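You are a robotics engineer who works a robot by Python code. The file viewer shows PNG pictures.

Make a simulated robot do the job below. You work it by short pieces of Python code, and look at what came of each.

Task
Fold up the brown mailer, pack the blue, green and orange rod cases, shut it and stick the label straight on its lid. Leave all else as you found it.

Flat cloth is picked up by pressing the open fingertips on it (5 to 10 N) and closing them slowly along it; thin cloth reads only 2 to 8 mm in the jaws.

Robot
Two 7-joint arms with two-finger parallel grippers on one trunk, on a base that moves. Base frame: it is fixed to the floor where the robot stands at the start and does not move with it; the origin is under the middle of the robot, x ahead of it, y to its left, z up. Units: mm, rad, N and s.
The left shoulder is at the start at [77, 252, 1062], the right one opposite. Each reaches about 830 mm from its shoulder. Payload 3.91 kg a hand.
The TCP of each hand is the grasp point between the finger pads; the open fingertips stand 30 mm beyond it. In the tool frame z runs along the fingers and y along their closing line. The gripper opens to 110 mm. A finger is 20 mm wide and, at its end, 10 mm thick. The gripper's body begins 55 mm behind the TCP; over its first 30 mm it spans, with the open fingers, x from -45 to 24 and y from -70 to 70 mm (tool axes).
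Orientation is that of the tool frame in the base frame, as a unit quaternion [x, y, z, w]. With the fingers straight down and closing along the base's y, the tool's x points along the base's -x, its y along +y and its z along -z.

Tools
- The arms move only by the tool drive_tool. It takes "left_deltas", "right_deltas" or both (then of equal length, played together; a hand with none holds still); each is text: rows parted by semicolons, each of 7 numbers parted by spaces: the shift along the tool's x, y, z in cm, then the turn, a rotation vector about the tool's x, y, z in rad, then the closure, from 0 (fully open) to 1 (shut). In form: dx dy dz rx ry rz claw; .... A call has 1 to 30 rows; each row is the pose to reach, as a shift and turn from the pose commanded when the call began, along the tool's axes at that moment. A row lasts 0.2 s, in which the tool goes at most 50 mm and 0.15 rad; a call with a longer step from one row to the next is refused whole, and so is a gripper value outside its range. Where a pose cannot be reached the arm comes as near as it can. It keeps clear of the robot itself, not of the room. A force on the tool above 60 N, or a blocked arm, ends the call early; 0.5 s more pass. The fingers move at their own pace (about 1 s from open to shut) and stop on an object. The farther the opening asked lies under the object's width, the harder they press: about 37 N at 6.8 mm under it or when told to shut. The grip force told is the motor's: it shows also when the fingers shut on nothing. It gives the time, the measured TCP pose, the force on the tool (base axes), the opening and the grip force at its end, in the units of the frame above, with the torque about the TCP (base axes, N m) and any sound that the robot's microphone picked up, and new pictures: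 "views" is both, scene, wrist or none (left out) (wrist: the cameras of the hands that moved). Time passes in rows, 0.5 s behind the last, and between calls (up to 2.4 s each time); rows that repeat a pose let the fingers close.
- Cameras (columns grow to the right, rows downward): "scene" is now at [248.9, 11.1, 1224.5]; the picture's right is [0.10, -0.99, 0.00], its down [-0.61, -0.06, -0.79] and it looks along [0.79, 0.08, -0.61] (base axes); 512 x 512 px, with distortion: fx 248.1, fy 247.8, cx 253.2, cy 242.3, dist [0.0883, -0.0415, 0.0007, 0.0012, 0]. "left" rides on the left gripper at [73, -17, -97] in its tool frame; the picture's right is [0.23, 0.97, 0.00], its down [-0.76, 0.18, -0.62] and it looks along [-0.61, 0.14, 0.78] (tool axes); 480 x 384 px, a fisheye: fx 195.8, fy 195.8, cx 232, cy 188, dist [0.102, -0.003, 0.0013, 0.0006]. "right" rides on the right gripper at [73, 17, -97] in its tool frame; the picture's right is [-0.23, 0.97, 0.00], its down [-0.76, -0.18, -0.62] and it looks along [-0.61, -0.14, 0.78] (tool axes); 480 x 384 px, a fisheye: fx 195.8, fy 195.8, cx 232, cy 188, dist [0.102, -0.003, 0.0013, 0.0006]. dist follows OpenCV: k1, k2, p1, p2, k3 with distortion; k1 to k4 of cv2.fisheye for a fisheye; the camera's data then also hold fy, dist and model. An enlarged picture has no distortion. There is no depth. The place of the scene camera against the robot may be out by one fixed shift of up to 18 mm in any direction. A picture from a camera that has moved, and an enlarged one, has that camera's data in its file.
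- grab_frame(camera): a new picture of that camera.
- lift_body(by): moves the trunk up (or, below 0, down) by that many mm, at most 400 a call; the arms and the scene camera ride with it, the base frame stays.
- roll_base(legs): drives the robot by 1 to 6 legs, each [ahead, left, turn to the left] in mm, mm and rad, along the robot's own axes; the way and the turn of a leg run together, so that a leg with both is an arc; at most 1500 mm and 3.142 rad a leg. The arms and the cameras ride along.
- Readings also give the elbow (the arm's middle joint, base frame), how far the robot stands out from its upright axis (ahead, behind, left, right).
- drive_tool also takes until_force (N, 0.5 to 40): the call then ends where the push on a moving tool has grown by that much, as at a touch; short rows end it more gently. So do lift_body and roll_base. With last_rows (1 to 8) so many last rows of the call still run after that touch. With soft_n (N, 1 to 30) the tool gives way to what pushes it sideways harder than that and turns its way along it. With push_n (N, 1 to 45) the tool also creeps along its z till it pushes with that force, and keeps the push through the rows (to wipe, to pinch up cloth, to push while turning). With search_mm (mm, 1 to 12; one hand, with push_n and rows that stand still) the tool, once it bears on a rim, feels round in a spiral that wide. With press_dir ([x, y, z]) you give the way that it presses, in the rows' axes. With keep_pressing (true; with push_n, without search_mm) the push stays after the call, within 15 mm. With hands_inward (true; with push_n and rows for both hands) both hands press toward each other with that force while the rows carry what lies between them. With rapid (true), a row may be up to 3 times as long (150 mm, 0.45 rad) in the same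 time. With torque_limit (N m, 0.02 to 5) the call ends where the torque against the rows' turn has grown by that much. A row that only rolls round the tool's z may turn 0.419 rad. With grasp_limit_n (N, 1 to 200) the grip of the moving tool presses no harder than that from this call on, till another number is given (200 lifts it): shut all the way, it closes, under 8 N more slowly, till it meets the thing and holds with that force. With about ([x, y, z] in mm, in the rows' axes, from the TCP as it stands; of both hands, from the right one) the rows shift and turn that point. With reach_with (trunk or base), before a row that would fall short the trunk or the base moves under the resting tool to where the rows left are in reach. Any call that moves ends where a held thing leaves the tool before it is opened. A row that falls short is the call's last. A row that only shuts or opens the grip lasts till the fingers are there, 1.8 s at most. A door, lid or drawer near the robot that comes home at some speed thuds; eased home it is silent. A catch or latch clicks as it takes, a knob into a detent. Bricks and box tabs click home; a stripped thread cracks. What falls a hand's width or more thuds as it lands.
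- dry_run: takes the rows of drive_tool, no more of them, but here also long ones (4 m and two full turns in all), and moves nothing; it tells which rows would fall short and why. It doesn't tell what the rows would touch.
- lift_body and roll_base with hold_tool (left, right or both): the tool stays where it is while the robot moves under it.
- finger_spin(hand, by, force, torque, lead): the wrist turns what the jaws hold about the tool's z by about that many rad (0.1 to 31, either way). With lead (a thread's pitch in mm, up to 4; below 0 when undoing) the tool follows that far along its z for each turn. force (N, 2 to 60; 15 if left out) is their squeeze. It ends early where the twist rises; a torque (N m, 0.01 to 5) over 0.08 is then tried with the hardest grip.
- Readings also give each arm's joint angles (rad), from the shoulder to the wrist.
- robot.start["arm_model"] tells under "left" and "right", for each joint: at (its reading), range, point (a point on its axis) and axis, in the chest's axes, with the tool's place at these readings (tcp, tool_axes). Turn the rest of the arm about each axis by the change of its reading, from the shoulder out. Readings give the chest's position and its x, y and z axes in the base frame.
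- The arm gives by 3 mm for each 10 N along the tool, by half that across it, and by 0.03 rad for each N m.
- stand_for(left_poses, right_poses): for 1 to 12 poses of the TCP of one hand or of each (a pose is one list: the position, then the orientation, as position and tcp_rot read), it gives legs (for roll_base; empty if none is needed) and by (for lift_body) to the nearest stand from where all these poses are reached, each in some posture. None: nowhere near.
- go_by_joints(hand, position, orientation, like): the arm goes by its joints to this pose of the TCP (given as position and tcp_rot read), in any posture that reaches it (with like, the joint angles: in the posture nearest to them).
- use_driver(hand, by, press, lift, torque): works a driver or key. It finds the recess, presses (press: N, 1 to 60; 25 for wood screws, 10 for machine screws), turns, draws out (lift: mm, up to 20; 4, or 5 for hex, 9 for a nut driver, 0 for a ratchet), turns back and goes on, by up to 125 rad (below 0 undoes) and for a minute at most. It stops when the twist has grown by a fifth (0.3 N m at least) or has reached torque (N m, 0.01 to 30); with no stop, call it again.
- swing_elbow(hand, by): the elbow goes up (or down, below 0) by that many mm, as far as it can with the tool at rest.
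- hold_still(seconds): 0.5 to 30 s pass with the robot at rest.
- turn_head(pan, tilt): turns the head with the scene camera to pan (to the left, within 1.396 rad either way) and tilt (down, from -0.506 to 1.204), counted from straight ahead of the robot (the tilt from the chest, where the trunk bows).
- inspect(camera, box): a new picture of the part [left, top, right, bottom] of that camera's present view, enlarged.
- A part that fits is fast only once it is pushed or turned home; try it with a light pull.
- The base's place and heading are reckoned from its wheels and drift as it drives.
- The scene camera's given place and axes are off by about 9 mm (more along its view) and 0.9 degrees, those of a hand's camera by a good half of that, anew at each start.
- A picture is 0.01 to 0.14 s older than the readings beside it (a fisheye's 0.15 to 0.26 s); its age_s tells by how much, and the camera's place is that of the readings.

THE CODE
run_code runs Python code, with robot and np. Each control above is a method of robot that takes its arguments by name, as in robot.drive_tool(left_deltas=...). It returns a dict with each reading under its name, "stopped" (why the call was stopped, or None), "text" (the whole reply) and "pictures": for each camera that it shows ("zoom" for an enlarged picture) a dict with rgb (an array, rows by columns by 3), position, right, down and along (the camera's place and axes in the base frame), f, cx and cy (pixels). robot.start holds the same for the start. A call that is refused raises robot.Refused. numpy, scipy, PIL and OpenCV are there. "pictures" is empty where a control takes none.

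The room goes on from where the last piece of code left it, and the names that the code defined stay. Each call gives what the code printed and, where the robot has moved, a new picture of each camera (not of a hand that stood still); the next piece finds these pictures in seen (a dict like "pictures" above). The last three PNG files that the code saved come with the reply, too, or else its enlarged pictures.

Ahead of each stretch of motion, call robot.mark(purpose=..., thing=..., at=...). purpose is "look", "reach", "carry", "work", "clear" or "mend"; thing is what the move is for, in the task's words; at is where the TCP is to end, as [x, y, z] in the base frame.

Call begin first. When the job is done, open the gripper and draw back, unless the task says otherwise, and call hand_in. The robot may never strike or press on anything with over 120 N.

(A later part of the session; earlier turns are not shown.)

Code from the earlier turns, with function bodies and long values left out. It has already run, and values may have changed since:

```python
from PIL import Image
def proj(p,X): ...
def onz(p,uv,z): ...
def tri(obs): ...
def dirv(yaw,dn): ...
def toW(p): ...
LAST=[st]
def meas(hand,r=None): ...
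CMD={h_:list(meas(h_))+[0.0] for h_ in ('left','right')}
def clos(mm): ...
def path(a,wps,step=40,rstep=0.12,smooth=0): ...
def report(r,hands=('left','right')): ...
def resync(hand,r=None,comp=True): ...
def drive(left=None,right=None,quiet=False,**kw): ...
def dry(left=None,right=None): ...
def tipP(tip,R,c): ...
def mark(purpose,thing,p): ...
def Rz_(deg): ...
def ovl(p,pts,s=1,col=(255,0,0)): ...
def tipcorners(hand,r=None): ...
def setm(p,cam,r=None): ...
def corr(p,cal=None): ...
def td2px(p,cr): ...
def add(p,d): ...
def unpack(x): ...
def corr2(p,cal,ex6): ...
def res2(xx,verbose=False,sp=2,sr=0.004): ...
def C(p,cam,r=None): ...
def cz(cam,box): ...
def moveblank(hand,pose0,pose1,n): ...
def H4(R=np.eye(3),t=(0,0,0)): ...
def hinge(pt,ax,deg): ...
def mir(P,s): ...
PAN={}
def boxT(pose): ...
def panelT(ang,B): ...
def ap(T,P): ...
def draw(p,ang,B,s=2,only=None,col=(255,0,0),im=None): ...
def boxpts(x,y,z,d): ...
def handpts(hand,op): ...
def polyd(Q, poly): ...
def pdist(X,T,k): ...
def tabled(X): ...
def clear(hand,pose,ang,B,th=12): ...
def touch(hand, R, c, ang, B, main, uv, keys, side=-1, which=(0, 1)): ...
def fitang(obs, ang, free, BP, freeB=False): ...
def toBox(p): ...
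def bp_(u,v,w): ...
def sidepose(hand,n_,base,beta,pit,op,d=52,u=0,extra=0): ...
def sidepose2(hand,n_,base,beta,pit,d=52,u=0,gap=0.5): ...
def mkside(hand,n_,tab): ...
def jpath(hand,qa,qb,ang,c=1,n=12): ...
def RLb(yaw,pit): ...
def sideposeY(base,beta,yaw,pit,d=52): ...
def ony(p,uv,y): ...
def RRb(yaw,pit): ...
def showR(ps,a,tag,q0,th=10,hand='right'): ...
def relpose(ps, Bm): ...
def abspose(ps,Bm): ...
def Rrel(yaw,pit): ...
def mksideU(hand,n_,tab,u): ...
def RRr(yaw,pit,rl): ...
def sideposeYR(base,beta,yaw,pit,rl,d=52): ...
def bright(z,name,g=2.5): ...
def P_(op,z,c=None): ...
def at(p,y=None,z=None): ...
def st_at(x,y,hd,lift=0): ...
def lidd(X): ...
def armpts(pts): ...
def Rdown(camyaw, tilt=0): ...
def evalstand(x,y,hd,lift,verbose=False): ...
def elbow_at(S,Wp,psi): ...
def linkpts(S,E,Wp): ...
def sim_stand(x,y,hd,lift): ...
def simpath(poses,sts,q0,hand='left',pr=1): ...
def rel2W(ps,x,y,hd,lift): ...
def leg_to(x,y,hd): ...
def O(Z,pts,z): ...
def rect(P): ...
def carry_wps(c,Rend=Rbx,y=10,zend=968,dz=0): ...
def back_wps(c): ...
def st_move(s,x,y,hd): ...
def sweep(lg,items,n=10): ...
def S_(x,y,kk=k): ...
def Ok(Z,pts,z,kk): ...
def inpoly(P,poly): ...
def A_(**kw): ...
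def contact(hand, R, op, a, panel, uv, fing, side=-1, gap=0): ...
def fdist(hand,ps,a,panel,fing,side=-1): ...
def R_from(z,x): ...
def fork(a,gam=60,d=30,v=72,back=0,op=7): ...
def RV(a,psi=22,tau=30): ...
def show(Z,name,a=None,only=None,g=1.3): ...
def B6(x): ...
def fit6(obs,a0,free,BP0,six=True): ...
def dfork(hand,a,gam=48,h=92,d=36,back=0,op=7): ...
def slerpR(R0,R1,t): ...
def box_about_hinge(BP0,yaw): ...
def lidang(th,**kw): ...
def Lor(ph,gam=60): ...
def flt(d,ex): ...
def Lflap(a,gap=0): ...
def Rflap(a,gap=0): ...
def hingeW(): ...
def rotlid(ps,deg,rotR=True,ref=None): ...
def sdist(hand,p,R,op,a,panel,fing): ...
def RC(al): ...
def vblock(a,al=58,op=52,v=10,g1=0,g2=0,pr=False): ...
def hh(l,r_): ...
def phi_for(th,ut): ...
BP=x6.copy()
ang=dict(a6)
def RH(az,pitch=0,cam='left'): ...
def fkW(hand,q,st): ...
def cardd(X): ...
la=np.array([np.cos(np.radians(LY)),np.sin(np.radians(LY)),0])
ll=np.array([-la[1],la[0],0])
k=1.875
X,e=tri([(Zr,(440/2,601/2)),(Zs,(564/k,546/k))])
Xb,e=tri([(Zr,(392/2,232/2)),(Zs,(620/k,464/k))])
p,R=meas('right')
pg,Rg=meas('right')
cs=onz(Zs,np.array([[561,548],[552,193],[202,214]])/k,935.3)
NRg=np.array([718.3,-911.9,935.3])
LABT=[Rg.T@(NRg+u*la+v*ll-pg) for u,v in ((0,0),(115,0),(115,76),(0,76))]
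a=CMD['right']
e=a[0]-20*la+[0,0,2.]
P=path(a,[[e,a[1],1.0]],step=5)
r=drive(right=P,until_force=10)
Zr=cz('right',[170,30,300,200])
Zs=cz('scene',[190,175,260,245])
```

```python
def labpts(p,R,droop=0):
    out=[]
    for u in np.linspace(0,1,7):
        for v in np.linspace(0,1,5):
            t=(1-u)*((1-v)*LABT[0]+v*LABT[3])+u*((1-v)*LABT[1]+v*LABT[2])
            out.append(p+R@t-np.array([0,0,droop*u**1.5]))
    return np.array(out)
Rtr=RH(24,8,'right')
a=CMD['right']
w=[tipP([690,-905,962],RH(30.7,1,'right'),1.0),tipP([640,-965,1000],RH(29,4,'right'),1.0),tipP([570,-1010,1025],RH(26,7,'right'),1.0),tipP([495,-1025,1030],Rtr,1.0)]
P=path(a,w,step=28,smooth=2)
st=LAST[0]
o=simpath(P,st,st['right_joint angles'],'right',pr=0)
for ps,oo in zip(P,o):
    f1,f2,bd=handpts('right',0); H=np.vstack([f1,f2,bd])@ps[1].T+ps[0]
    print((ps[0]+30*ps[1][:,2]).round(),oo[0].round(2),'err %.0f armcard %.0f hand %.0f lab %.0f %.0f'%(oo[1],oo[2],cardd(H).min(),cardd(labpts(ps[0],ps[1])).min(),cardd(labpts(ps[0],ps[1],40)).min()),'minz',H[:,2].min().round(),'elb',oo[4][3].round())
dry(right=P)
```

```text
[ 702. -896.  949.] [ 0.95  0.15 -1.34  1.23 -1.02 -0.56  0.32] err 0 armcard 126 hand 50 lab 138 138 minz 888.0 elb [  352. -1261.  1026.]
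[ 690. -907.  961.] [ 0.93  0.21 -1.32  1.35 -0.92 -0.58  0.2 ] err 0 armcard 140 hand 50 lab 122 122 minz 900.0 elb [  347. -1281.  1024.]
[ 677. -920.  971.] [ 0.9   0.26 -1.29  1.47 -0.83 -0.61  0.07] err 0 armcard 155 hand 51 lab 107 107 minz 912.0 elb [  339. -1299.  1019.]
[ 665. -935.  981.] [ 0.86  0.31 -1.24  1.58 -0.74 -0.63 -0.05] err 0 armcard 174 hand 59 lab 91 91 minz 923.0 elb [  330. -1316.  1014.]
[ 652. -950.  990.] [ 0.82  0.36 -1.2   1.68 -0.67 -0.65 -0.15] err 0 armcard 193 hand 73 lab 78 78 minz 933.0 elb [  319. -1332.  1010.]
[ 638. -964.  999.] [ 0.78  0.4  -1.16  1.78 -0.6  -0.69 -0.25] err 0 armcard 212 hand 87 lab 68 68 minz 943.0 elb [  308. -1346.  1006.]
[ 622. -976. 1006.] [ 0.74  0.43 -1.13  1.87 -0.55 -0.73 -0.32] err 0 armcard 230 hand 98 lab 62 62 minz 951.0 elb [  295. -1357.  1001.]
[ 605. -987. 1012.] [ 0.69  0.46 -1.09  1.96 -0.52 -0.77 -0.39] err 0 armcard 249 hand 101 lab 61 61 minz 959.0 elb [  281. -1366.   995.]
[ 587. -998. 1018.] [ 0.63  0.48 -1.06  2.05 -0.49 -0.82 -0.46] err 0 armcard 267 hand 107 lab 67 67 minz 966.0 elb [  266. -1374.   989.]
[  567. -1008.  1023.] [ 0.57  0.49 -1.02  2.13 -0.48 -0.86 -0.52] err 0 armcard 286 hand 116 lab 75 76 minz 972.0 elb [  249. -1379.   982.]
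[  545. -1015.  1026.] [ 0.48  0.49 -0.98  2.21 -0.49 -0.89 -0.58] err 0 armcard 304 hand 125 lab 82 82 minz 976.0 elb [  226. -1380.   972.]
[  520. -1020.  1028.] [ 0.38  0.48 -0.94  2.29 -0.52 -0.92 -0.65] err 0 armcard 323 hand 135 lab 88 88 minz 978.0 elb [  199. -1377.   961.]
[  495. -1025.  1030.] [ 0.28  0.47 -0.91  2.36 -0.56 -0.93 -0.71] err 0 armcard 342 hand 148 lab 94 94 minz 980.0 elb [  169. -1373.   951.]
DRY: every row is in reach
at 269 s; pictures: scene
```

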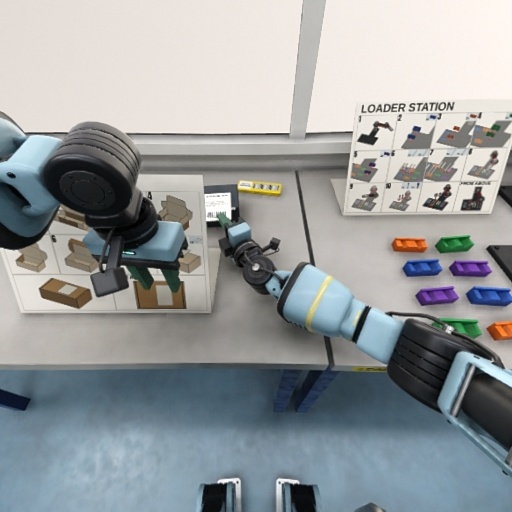

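```python
mark('carry','label',P[-1][0])
r=drive(right=P)
ps=C(robot.grab_frame(camera='scene')['pictures']['scene'],'scene')
p,R=meas('right')
uv=proj(ps,[p+R@t for t in LABT]); print(uv)
c=uv.mean(0); Zs=cz('scene',[int(c[0]-70),int(c[1]-70),int(c[0]+70),int(c[1]+70)]); bright(Zs,'b.png',1.0)
print(proj(Zs,[p+R@t for t in LABT])*k)
Zr=cz('right',[150,20,330,200]); bright(Zr,'a.png',1.1); print(proj(Zr,[p+R@t for t in LABT])*2)
```

```text
t 272.0 stopped: None
  left tcp [ 438.98 -831.73 1059.8 ] tip [ 438.86 -831.74 1029.8 ] err [-0.29 -2.13  0.1 ] rerr 0.002 F [ 0.43  0.58 -0.9 ] open 35.7 grip 0.1 q [1.65, 0.74, -1.51, 2.17, 1.54, -1.61, 1.3] elb [ 354.94 -532.64 1236.7 ]
  right tcp [  465.98 -1037.82  1035.6 ] tip [  493.16 -1025.81  1031.5 ] err [-1.88 -0.73  1.42] rerr 0.004 F [ 0.94  0.34 -0.8 ] open 0.3 grip 32.2 q [0.67, 0.63, -1.32, 2.36, -0.63, -1.16, -0.32] elb [  259.59 -1416.95  1013.3 ]
  > right joints allow a turn about the tool's z of: [2.443, -3.84]
[[293.05 267.22]
 [289.7  227.08]
 [253.85 227.64]
 [250.23 267.2 ]]
[[634.03 619.78]
 [611.28 343.4 ]
 [364.67 347.11]
 [339.68 620.1 ]]
[[386.21 785.17]
 [348.08 311.24]
 [425.53 601.67]
 [471.93 980.23]]
at 272 s; pictures: scene, right, b.png, a.png
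```

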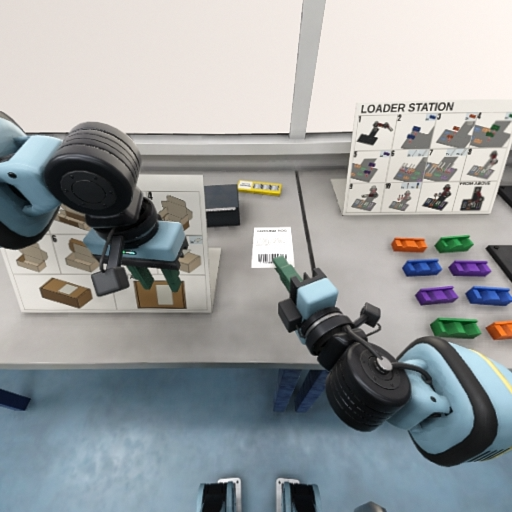

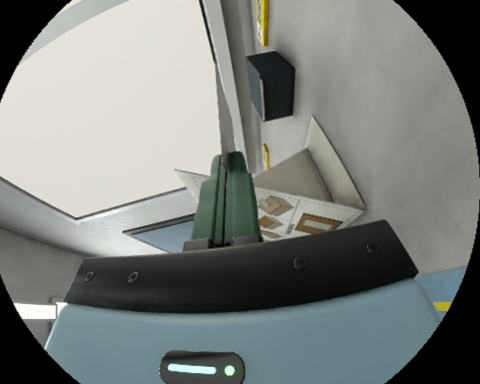

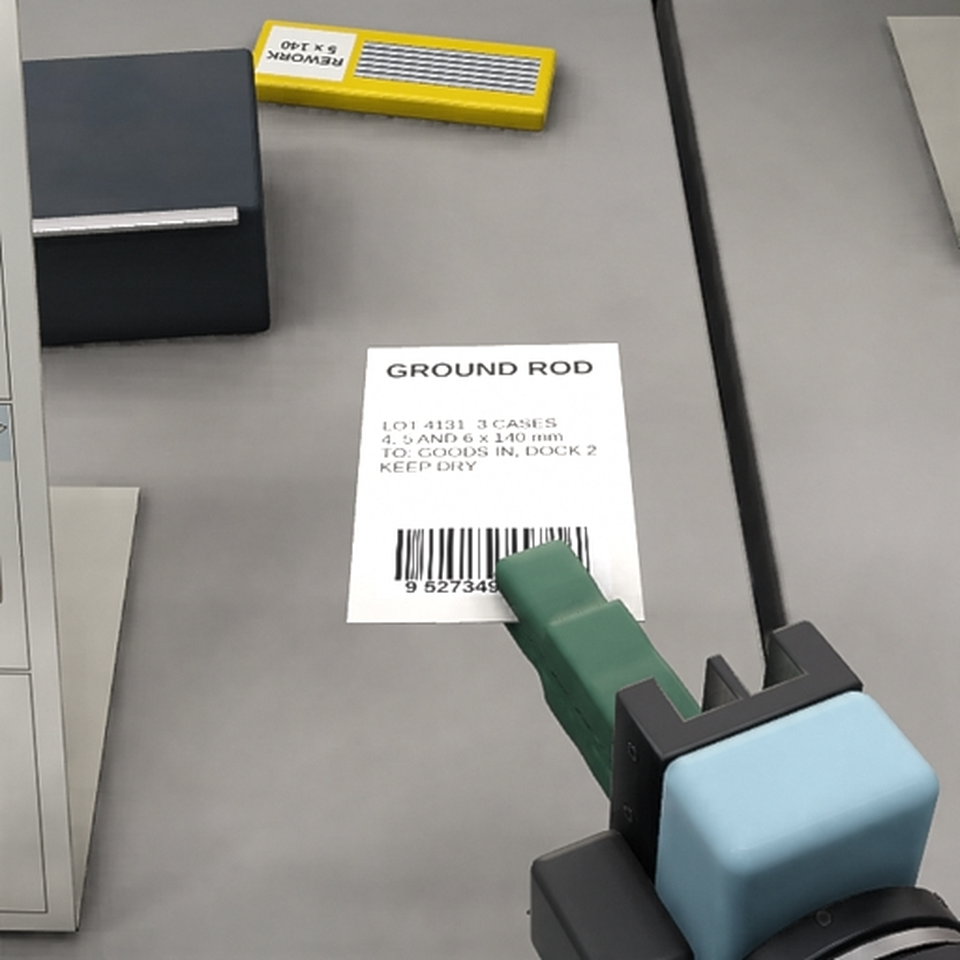

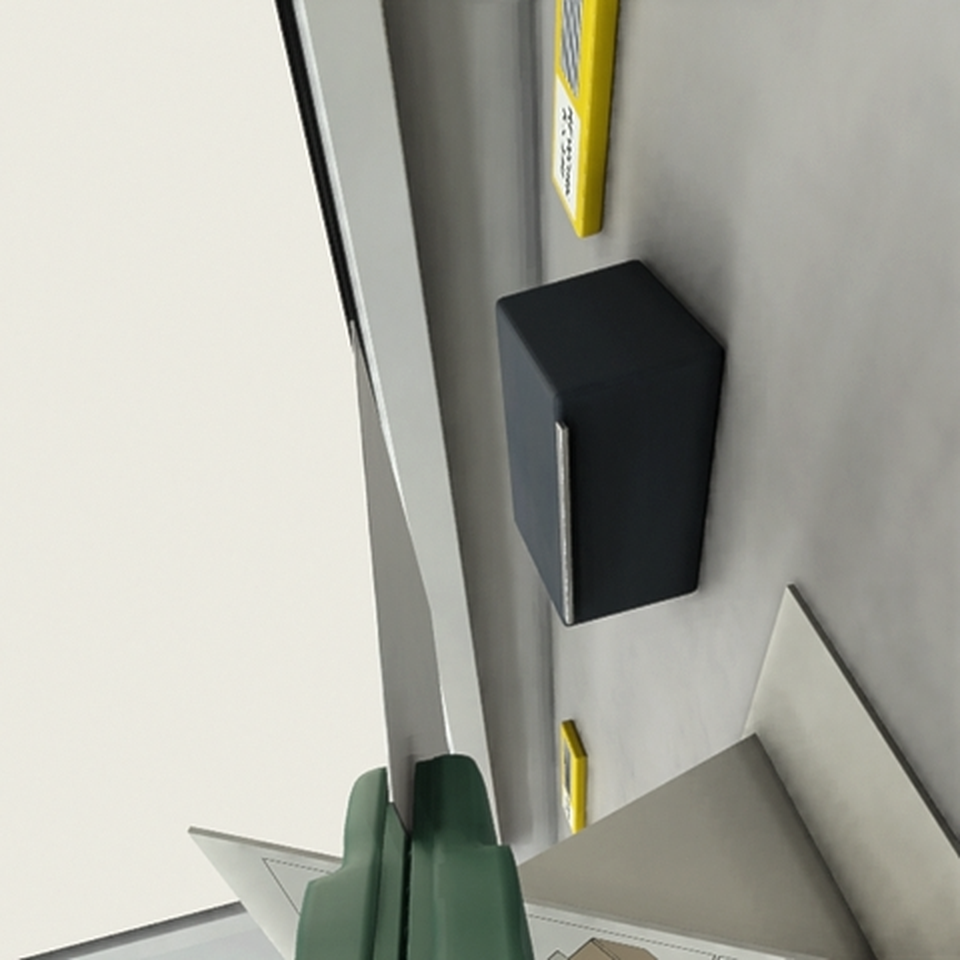

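```python
p,R=meas('right'); pl,Rl=meas('left')
f1,f2,bd=handpts('left',36); HL=np.vstack([f1,f2,bd])@Rl.T+pl
f1,f2,bd=handpts('right',0); HR=np.vstack([f1,f2,bd])@R.T+p
LP=labpts(p,R)
b=LAST[0]['robot x, y, heading']; c0=toW([b[0],b[1],0]); print(c0,np.degrees(b[2]+0.349))
print('label x max',LP[:,0].max(),'zmin',LP[:,2].min(),'HL zmin',HL[:,2].min(),'HR zmin',HR[:,2].min())
for (x,y) in [(60,-970),(25,-945),(-10,-920),(-15,-800),(-15,-600),(-15,-400),(-20,-60)]:
    d=np.array([x,y,0])-[c0[0],c0[1],0]
    print((x,y),'lab %.0f HR %.0f HL %.0f'%(cardd(LP+d).min(),cardd(HR+d).min(),cardd(HL+d).min()))
```

```text
[  94.44 -994.99    0.  ] 1.1459155902616442
label x max 593.0843097647798 zmin 1016.4639160197811 HL zmin 1029.7362868093219 HR zmin 981.6917451267799
(60, -970) lab 71 HR 146 HL 131
(25, -945) lab 56 HR 152 HL 162
(-10, -920) lab 66 HR 168 HL 192
(-15, -800) lab 67 HR 154 HL 197
(-15, -600) lab 67 HR 154 HL 200
(-15, -400) lab 71 HR 155 HL 275
(-20, -60) lab 341 HR 313 HL 546
at 272 s; pictures: none, as the robot has not moved
```

```python
h0=np.degrees(b[2]+0.349)
lg1=leg_to(-10,-920,h0)
D=Rz_(-h0)@np.array([-20+10,-60+920,0.]); th=np.radians(0-h0); v=((th/2)/np.sin(th/2))*Rz_(-np.degrees(th/2))@D
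lg2=[float(v[0]),float(v[1]),float(th)]
print(lg1,lg2)
pe=np.array([-20,-60,0])+Rz_(-h0)@(p-np.array([c0[0],c0[1],0]))
mark('carry','label',pe)
cl,cr=CMD['left'][2],CMD['right'][2]
r=robot.roll_base(legs=[lg1,lg2]); LAST[0]=r
resync('left'); resync('right'); CMD['left'][2]=cl; CMD['right'][2]=cr
report(r); b=r['robot x, y, heading']; print(toW([b[0],b[1],0]),np.degrees(b[2]+0.349))
ps=C(robot.grab_frame(camera='scene')['pictures']['scene'],'scene')
Image.fromarray(ps['rgb']).resize((1024,1024),Image.LANCZOS).save('b.png')
```

```text
[-102.91730422048046, 77.06257992763378, 0.0] [-1.3996666644444389, 860.0713331422205, -0.019999999999999962]
t 281.0 stopped: None
  left tcp [ 331.77  108.28 1060.5 ] tip [ 331.65  108.33 1030.5 ] err [0. 0. 0.] rerr 0.000 F [ 0.74 -0.58  0.2 ] open 35.7 grip 0.0 q [1.65, 0.74, -1.51, 2.17, 1.54, -1.61, 1.3] elb [ 255.58  405.97 1240.8 ]
  right tcp [ 357.5  -98.7 1034.2] tip [ 384.83  -87.04 1030.07] err [0. 0. 0.] rerr 0.000 F [-0.09 -0.35 -0.4 ] open 0.3 grip 33.3 q [0.67, 0.63, -1.32, 2.36, -0.63, -1.16, -0.32] elb [ 144.08 -472.84 1013.  ]
[-11.53 -51.66   0.  ] 0.2291831180523295
at 281 s; pictures: scene, right, left, b.png
```

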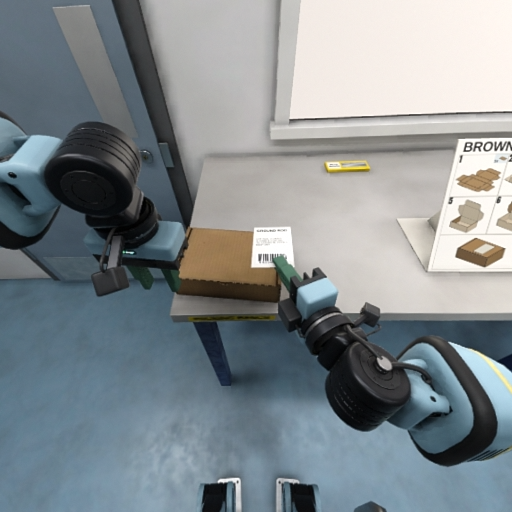

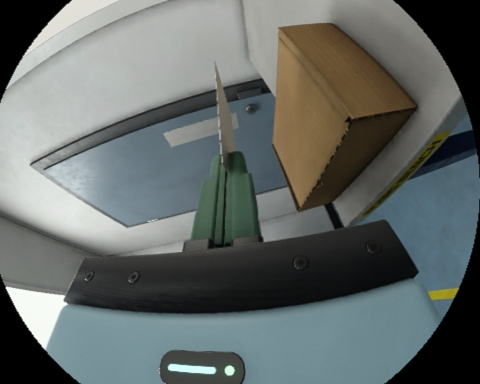

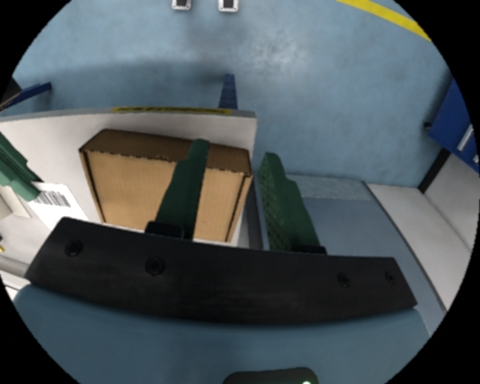

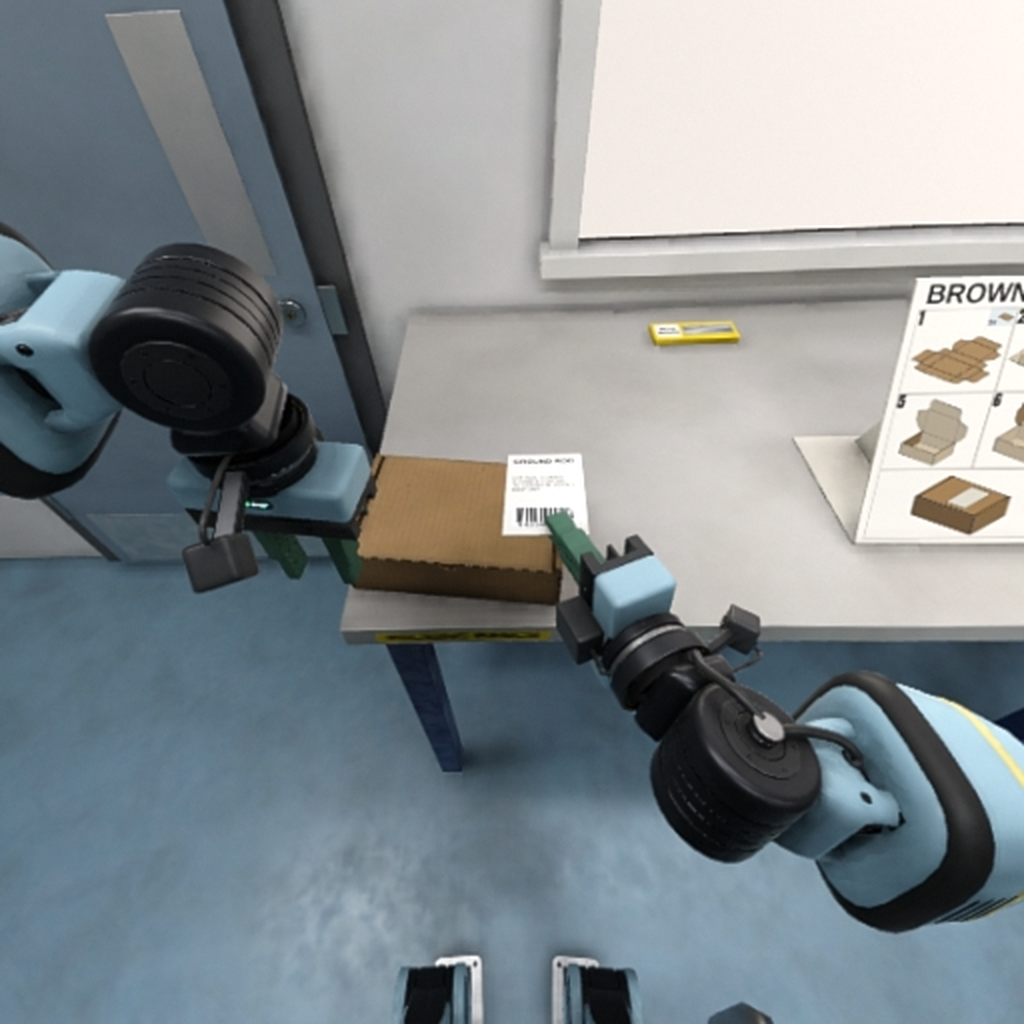

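```python
Zs=cz('scene',[168,205,298,335]); bright(Zs,'a.png',1.5)
Zr=cz('right',[240,10,440,220]); bright(Zr,'b.png',1.4)
Zl=cz('left',[70,100,270,260]); bright(Zl,'c.png',1.5)
print(ang); print(BP); print(PAN)
```

```text
{'back': np.float64(91.90151000159783), 'lid': np.float64(88.83124767059972), 'dustL': 90, 'ebL': 90, 'front': np.float64(85.69918638594588), 'efL': 90, 'sideL': 90, 'stripL': 90, 'inL': 90, 'ebR': 90, 'efR': 90, 'sideR': 90, 'stripR': 90, 'inR': 90, 'tuck': 92, 'dustR': 92}
[485.19   2.1   -6.15]
{'floor': (None, None, None, [(-77.5, -121), (77.5, -121), (77.5, 121), (-77.5, 121)]), 'front': ('floor', (-77.5, 0, 0), (0, 1, 0), [(-77.5, -119), (-150.5, -119), (-150.5, 119), (-77.5, 119)]), 'back': ('floor', (77.5, 0, 0), (0, -1, 0), [(77.5, -119), (151, -119), (151, 119), (77.5, 119)]), 'lid': ('back', (151, 0, 0), (0, -1, 0), [(151, -111), (302, -111), (302, 111), (151, 111)]), 'tuck': ('lid', (302, 0, 0), (0, -1, 0), [(302, -106), (352, -106), (364, -101), (369, -90), (369, 90), (364, 101), (352, 106), (302, 106)]), 'efL': ('front', (0, 118, 0), (1, 0, 0), [(-80, 118), (-149, 118), (-145, 166), (-133, 191), (-80, 191)]), 'ebL': ('back', (0, 118, 0), (1, 0, 0), [(80, 118), (149, 118), (145, 166), (133, 191), (80, 191)]), 'dustL': ('lid', (0, 110.5, 0), (1, 0, 0), [(154, 110.5), (157, 124), (168, 140), (188, 157), (217, 175), (272, 175), (295, 110.5)]), 'sideL': ('floor', (0, 121, 0), (1, 0, 0), [(-78, 121), (78, 121), (78, 196), (-78, 196)]), 'stripL': ('sideL', (0, 196, 0), (1, 0, 0), [(-74, 196), (74, 196), (74, 201.5), (-74, 201.5)]), 'inL': ('stripL', (0, 201.5, 0), (1, 0, 0), [(-74, 201.5), (74, 201.5), (71.5, 274), (-71.5, 274)]), 'efR': ('front', (0, -118, 0), (-1, 0, 0), [(-80, -118), (-149, -118), (-145, -166), (-133, -191), (-80, -191)]),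 'ebR': ('back', (0, -118, 0), (-1, 0, 0), [(80, -118), (149, -118), (145, -166), (133, -191), (80, -191)]), 'dustR': ('lid', (0, -110.5, 0), (-1, 0, 0), [(154, -110.5), (157, -124), (168, -140), (188, -157), (217, -175), (272, -175), (295, -110.5)]), 'sideR': ('floor', (0, -121, 0), (-1, 0, 0), [(-78, -121), (78, -121), (78, -196), (-78, -196)]), 'stripR': ('sideR', (0, -196, 0), (-1, 0, 0), [(-74, -196), (74, -196), (74, -201.5), (-74, -201.5)]), 'inR': ('stripR', (0, -201.5, 0), (-1, 0, 0), [(-74, -201.5), (74, -201.5), (71.5, -274), (-71.5, -274)])}
at 281 s; pictures: a.png, b.png, c.png
```

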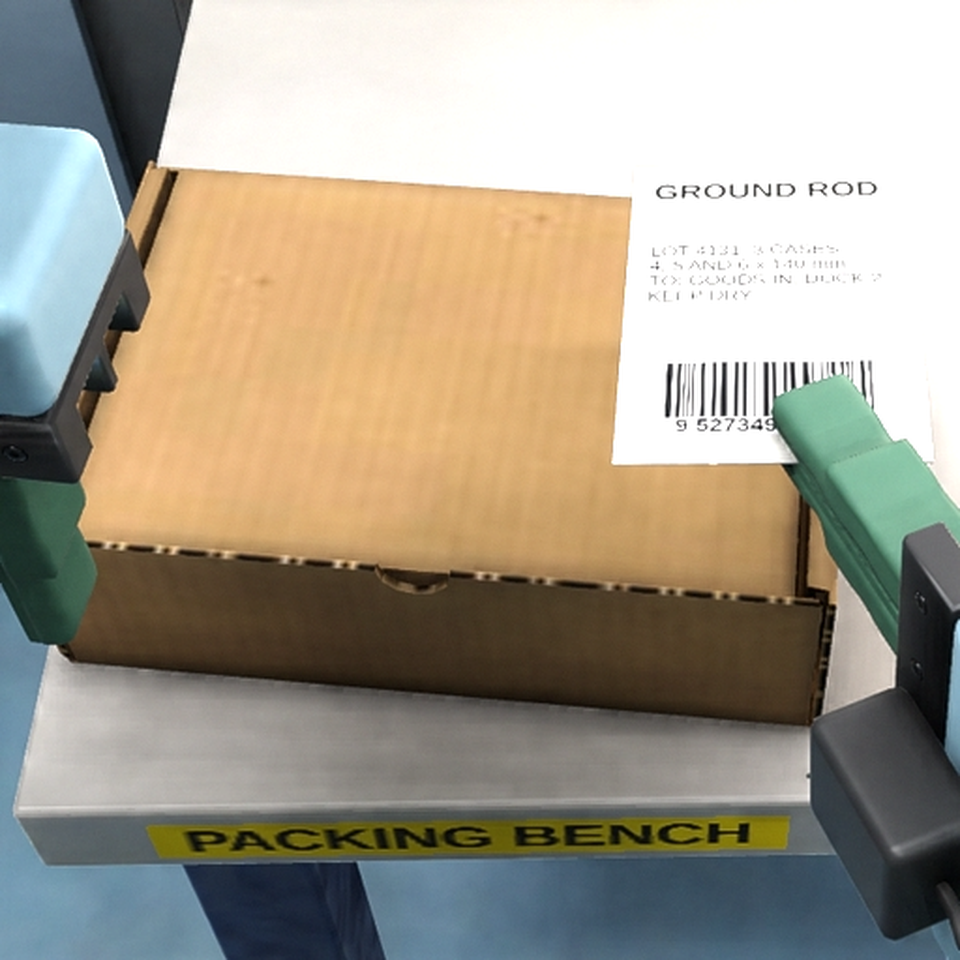

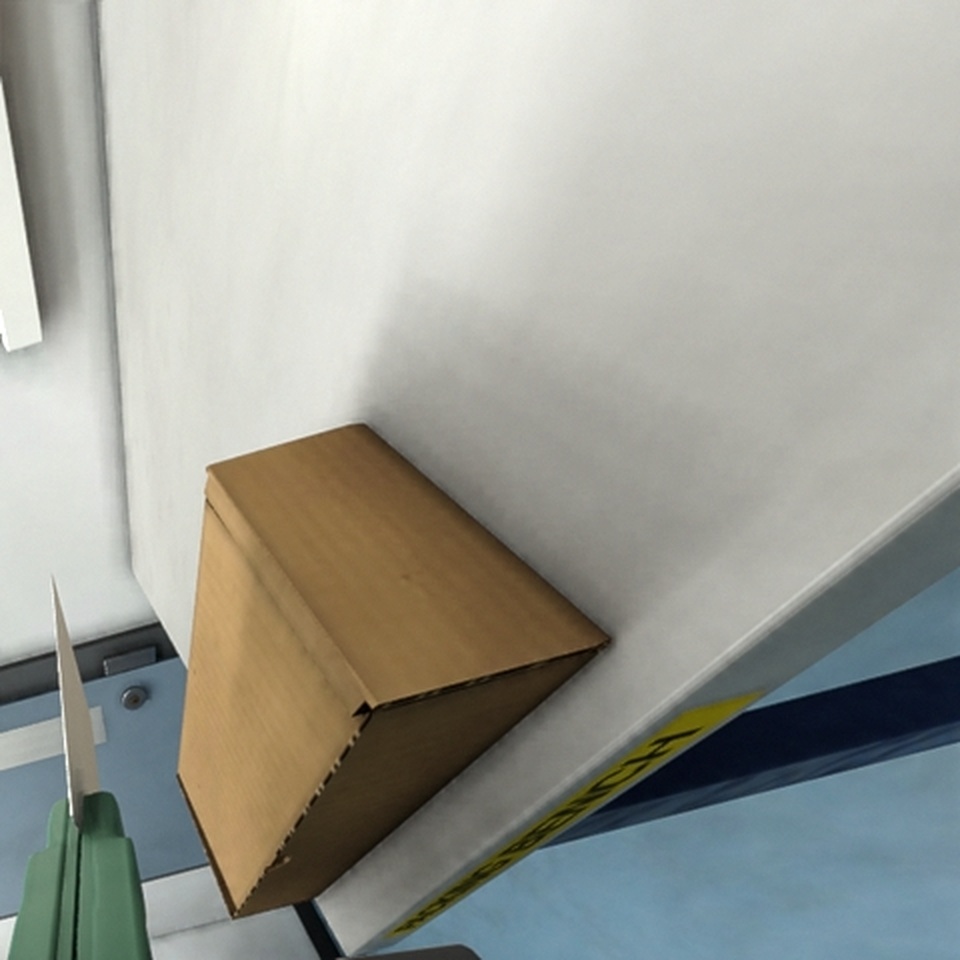

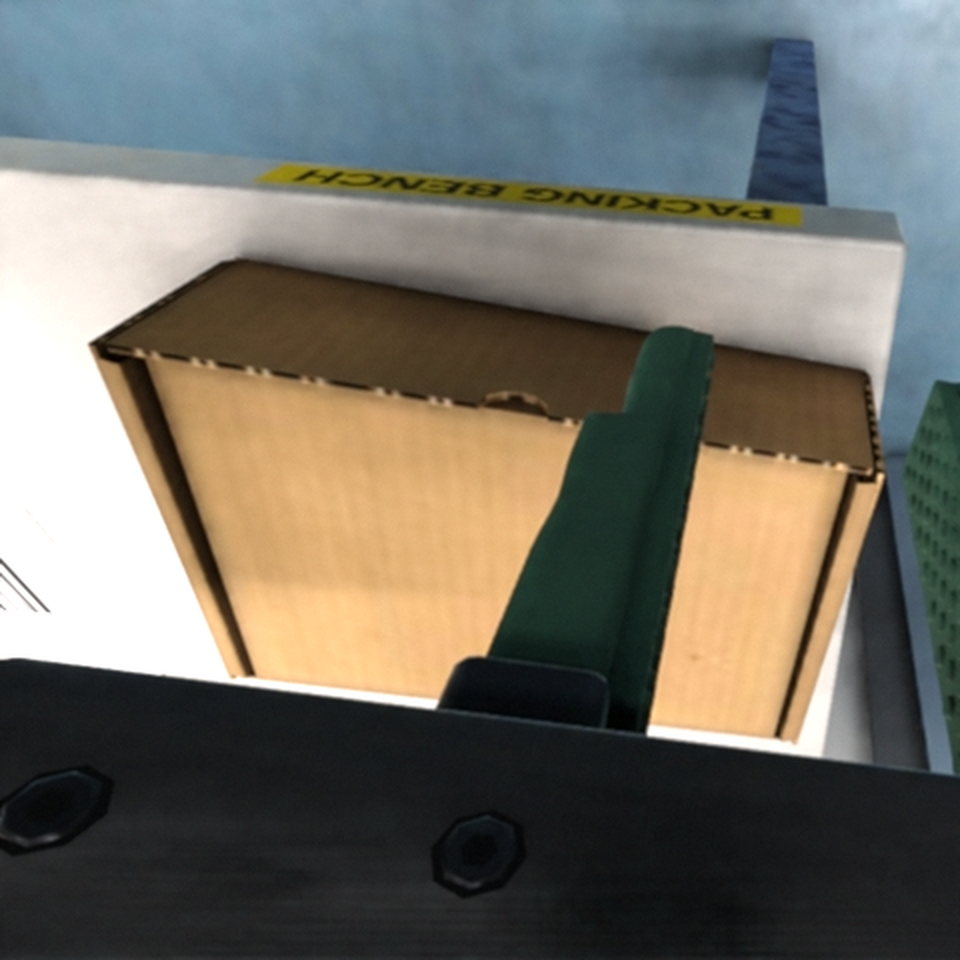

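```python
def Z2(x,y): return np.array([x,y])/2.
def S2(x,y): return np.array([x,y])/k
print(Zs['rgb'].shape,Zr['rgb'].shape,Zl['rgb'].shape)
obs=[(Zs,'sideL',(78,196),S2(150,162)),(Zs,'lid',(151,111),S2(177,172)),(Zs,'sideR',(-78,-196),S2(835,604)),(Zs,'floor',(-79,-122.5),S2(818,724)),(Zs,'floor',(-79,122.5),S2(62,657)),
(Zr,'sideR',(78,-196),Z2(207,468)),(Zr,'sideR',(-78,-196),Z2(373,709)),(Zr,'floor',(-79,-122.5),Z2(611,641)),(Zr,'floor',(79,-122.5),Z2(366,423)),(Zr,'sideL',(-78,196),Z2(233,918)),(Zr,'sideL',(78,196),Z2(177,775)),
(Zl,'sideR',(-78,-196),Z2(90,343)),(Zl,'sideR',(78,-196),Z2(230,677)),(Zl,'sideL',(-78,196),Z2(885,476)),(Zl,'sideL',(78,196),Z2(797,743)),(Zl,'floor',(-79,-122.5),Z2(232,260)),(Zl,'floor',(-79,122.5),Z2(868,371))]
a2,B2,BP2=fit6(obs,ang,[],BP,six=False)
for nm,Z in (('s',Zs),('r',Zr),('l',Zl)):
    fit6([o for o in obs if o[0] is Z],ang,[],BP,six=False)
print('tri')
print(tri([(Zs,S2(835,604)),(Zr,Z2(373,709)),(Zl,Z2(90,343))]))
print(tri([(Zs,S2(150,162)),(Zr,Z2(177,775)),(Zl,Z2(797,743))]))
print(tri([(Zr,Z2(207,468)),(Zl,Z2(230,677))]))
print(tri([(Zr,Z2(233,918)),(Zl,Z2(885,476))]))
# lid edges from the scene picture
for z in (934,):
    E=onz(Zs,np.array([[177,172],[630,198],[90,543],[820,602]])/k,z); print(E, np.degrees(np.arctan2(-(E[0]-E[1])[0],(E[0]-E[1])[1])),np.degrees(np.arctan2(-(E[2]-E[3])[0],(E[2]-E[3])[1])))
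    E=onz(Zl,np.array([[251,679],[778,737],[108,348],[873,471]])/2,z); print(E, np.degrees(np.arctan2(-(E[1]-E[0])[0],(E[1]-E[0])[1])),np.degrees(np.arctan2(-(E[3]-E[2])[0],(E[3]-E[2])[1])))
print('table corner',onz(Zs,S2(18,808)[None],860),onz(Zl,Z2(905,245)[None],860), onz(Zs,S2(195,0)[None],860))
```

```text
(512, 512, 3) (480, 480, 3) (480, 480, 3)
{} [477.04  14.65  -5.62] res [ 4.5 -0.1  4.1  0.4 -2.9  1.6  0.3  5.7  3.1  3.2 -2.6  0.4 -3.7 -0.7 -0.4  0.1 -3.9 -2.5 -2.4 -0.3 -1.9 -0.4  6.9  3.5  5.1  0.5 -1.7 -1.  -0.8 -1.4  3.1
 -2.4  1.1 -1.8]
{} [478.69  16.11  -4.84] res [ 0.5 -0.2  0.2  0.1 -3.7 -3.6 -0.4  0.7  2.2  3.4]
{} [475.43  14.29  -5.51] res [-2.1  0.5 -2.2  0.   2.3  0.6 -3.  -2.4 -1.9  0.6 -1.6  0.2]
{} [476.71  12.51  -6.22] res [ 3.6  1.   0.9 -1.  -4.1  0.1 -4.1 -1.   0.8 -4.6 -0.8 -0.8]
tri
(array([385.69, -99.9 , 937.49]), [2.0, 1.4, 0.7])
(array([567.89, 129.9 , 934.53]), [1.2, 2.5, 2.5])
(array([ 539.32, -115.05,  937.  ]), [1.6, 1.6])
(array([411.95, 144.67, 933.33]), [1.9, 1.9])
[[563.92 120.9  934.  ]
 [551.19 -38.79 934.  ]
 [409.8  119.67 934.  ]
 [390.71 -95.73 934.  ]] -4.5578856228539175 -5.066087911425145
[[ 546.44 -111.51  934.  ]
 [ 568.27  119.3   934.  ]
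 [ 388.27  -98.93  934.  ]
 [ 412.02  140.08  934.  ]] -5.401754847143037 -5.6746665356285355
table corner [[360.74 149.48 860.  ]] [[359.33 149.77 860.  ]] [[744.  159.5 860. ]]
at 281 s; pictures: none, as the robot has not moved
```

```python
BP=np.array([476.8,14.7,-5.4]); B=boxT(BP)
bu=dirv(BP[2],0); bv=dirv(BP[2]+90,0); bz=np.array([0,0,1.])
def BX(u,v,z): return np.array([BP[0],BP[1],0])+u*bu+v*bv+z*bz
la_t=(LABT[1]-LABT[0])/115; ll_t=(LABT[3]-LABT[0])/76; n_t=np.cross(la_t,ll_t)
Mt=np.stack([la_t,ll_t,n_t],1); farmid_t=(LABT[1]+LABT[2])/2
def labpose(u,v,z,al,dyaw=0,c=1.0):
    A=Rz_(dyaw)@(np.cos(np.radians(al))*bu-np.sin(np.radians(al))*bz); L=Rz_(dyaw)@bv
    R=np.stack([A,L,np.cross(A,L)],1)@Mt.T
    U,_,V=np.linalg.svd(R); R=U@V
    return [BX(u,v,z)-R@farmid_t,R,c]
hov=labpose(57,-20,948,10); dn=labpose(57,-20,934,10)
print(hov[0],hov[1])
f1,f2,bd=handpts('right',0); H=np.vstack([f1,f2,bd])@dn[1].T+dn[0]
Hb=np.stack([(H-BX(0,0,0))@bu,(H-BX(0,0,0))@bv,H[:,2]],1)
ins=(Hb[:,0]>-82)&(abs(Hb[:,1])<125); print('min z over box',Hb[ins,2].min(),'min z',Hb[:,2].min(),'max u below 938',Hb[Hb[:,2]<938,0].max())
st=LAST[0]
PR=path(CMD['right'],[[hov[0]+[-12,-8,30],hov[1],1.0],hov],step=22,smooth=2)
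o=simpath(PR,st,st['right_joint angles'],'right',pr=2)
RL=Rdown(180+BP[2])
lw=tipP(BX(20,80,1005),RL,clos(30))
PL=path(CMD['left'],[lw],step=28)
o2=simpath(PL+[tipP(BX(42,-20,960),RL,clos(30)),tipP(BX(42,-20,934),RL,clos(30))],st,st['left_joint angles'],'left',pr=2)
print(len(PR),len(PL))
dry(left=PL+[tipP(BX(42,-20,960),RL,clos(30)),tipP(BX(42,-20,934),RL,clos(30))],right=PR+[dn])
```

```text
[404.98 -23.56 969.72] [[ 0.33 -0.17  0.93]
 [-0.94  0.01  0.34]
 [-0.07 -0.99 -0.16]]
min z over box 938.9809347828398 min z 901.5346353130002 max u below 938 -108.0460359225121
0 [ 366.  -82. 1026.] [ 0.43  0.48 -1.07  2.29 -0.62 -1.02 -0.54] err 0 card 385 lid 240 elb [  95. -432.  963.]
2 [ 384.  -49. 1008.] [ 0.4   0.34 -1.04  2.16 -0.67 -0.98 -0.54] err 0 card 391 lid 211 elb [  91. -387.  945.]
4 [399. -28. 984.] [ 0.47  0.3  -1.12  2.02 -0.72 -0.99 -0.41] err 0 card 377 lid 187 elb [ 113. -374.  950.]
5 [405. -24. 970.] [ 0.49  0.3  -1.15  1.96 -0.75 -0.97 -0.34] err 0 card 371 lid 175 elb [ 119. -373.  952.]
0 [ 356.  106. 1057.] [ 1.87  0.7  -1.78  2.08  1.63 -1.42  1.24] err 0 card 629 lid 318 elb [ 262.  396. 1291.]
2 [ 406.  102. 1050.] [ 1.84  0.64 -1.77  1.88  1.63 -1.42  1.12] err 0 card 605 lid 307 elb [ 275.  377. 1285.]
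4 [ 455.   97. 1042.] [ 1.81  0.55 -1.76  1.67  1.64 -1.42  0.99] err 0 card 584 lid 299 elb [ 289.  354. 1277.]
6 [ 504.   92. 1035.] [ 1.78  0.45 -1.75  1.42  1.65 -1.43  0.86] err 0 card 566 lid 291 elb [ 304.  323. 1267.]
8 [517.  -9. 964.] [ 1.6   0.15 -1.69  1.12  1.52 -1.39  0.88] err 0 card 455 lid 219 elb [ 323.  225. 1210.]
6 7
DRY: every row is in reach
at 281 s; pictures: scene
```

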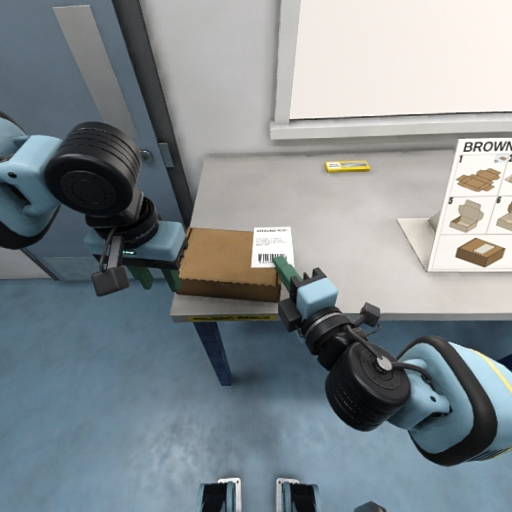

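```python
mark('carry','label',hov[0])
r=drive(left=PL,right=PR)
Zs=cz('scene',[168,200,298,330]); bright(Zs,'a.png',1.0)
Zr=cz('right',[170,20,350,230]); bright(Zr,'b.png',1.3)
Zl=cz('left',[30,40,250,260]); bright(Zl,'c.png',1.0)
p,R=meas('right'); LW=np.array([p+R@t for t in LABT]); print(LW); print(proj(Zs,LW)*k); print(proj(Zr,LW)*2); print(proj(Zl,LW)*2)
```

```text
t 283.2 stopped: None
  left tcp [ 504.18   90.99 1034.  ] tip [ 504.3    91.01 1004.  ] err [-0.06 -1.47 -1.  ] rerr 0.004 F [-0.38 -0.99  0.2 ] open 29.8 grip 0.0 q [1.63, 0.46, -1.52, 1.42, 1.48, -1.57, 0.86] elb [ 303.94  326.31 1226.  ]
  right tcp [404.65 -22.38 969.9 ] tip [432.48 -12.17 965.32] err [-0.33  1.18  0.18] rerr 0.004 F [ 0.1  -0.28  0.3 ] open 0.3 grip 32.5 q [0.66, 0.35, -1.33, 1.96, -0.73, -1.09, -0.18] elb [ 159.1  -384.58  976.2 ]
  > left joints allow a turn about the tool's z of: [3.84, -2.094]
  > right joints allow a turn about the tool's z of: [1.92, -4.014]
[[415.   -36.58 968.18]
 [527.82 -47.32 948.63]
 [535.04  28.34 948.72]
 [422.22  39.08 968.26]]
[[615.24 499.39]
 [655.51 255.09]
 [429.64 239.11]
 [351.97 477.8 ]]
[[293.5  697.11]
 [262.62 294.92]
 [327.89 541.21]
 [366.32 862.74]]
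[[344.69 311.08]
 [497.23 670.54]
 [650.56 698.85]
 [634.35 397.06]]
at 283 s; pictures: scene, right, left, a.png, b.png, c.png
```

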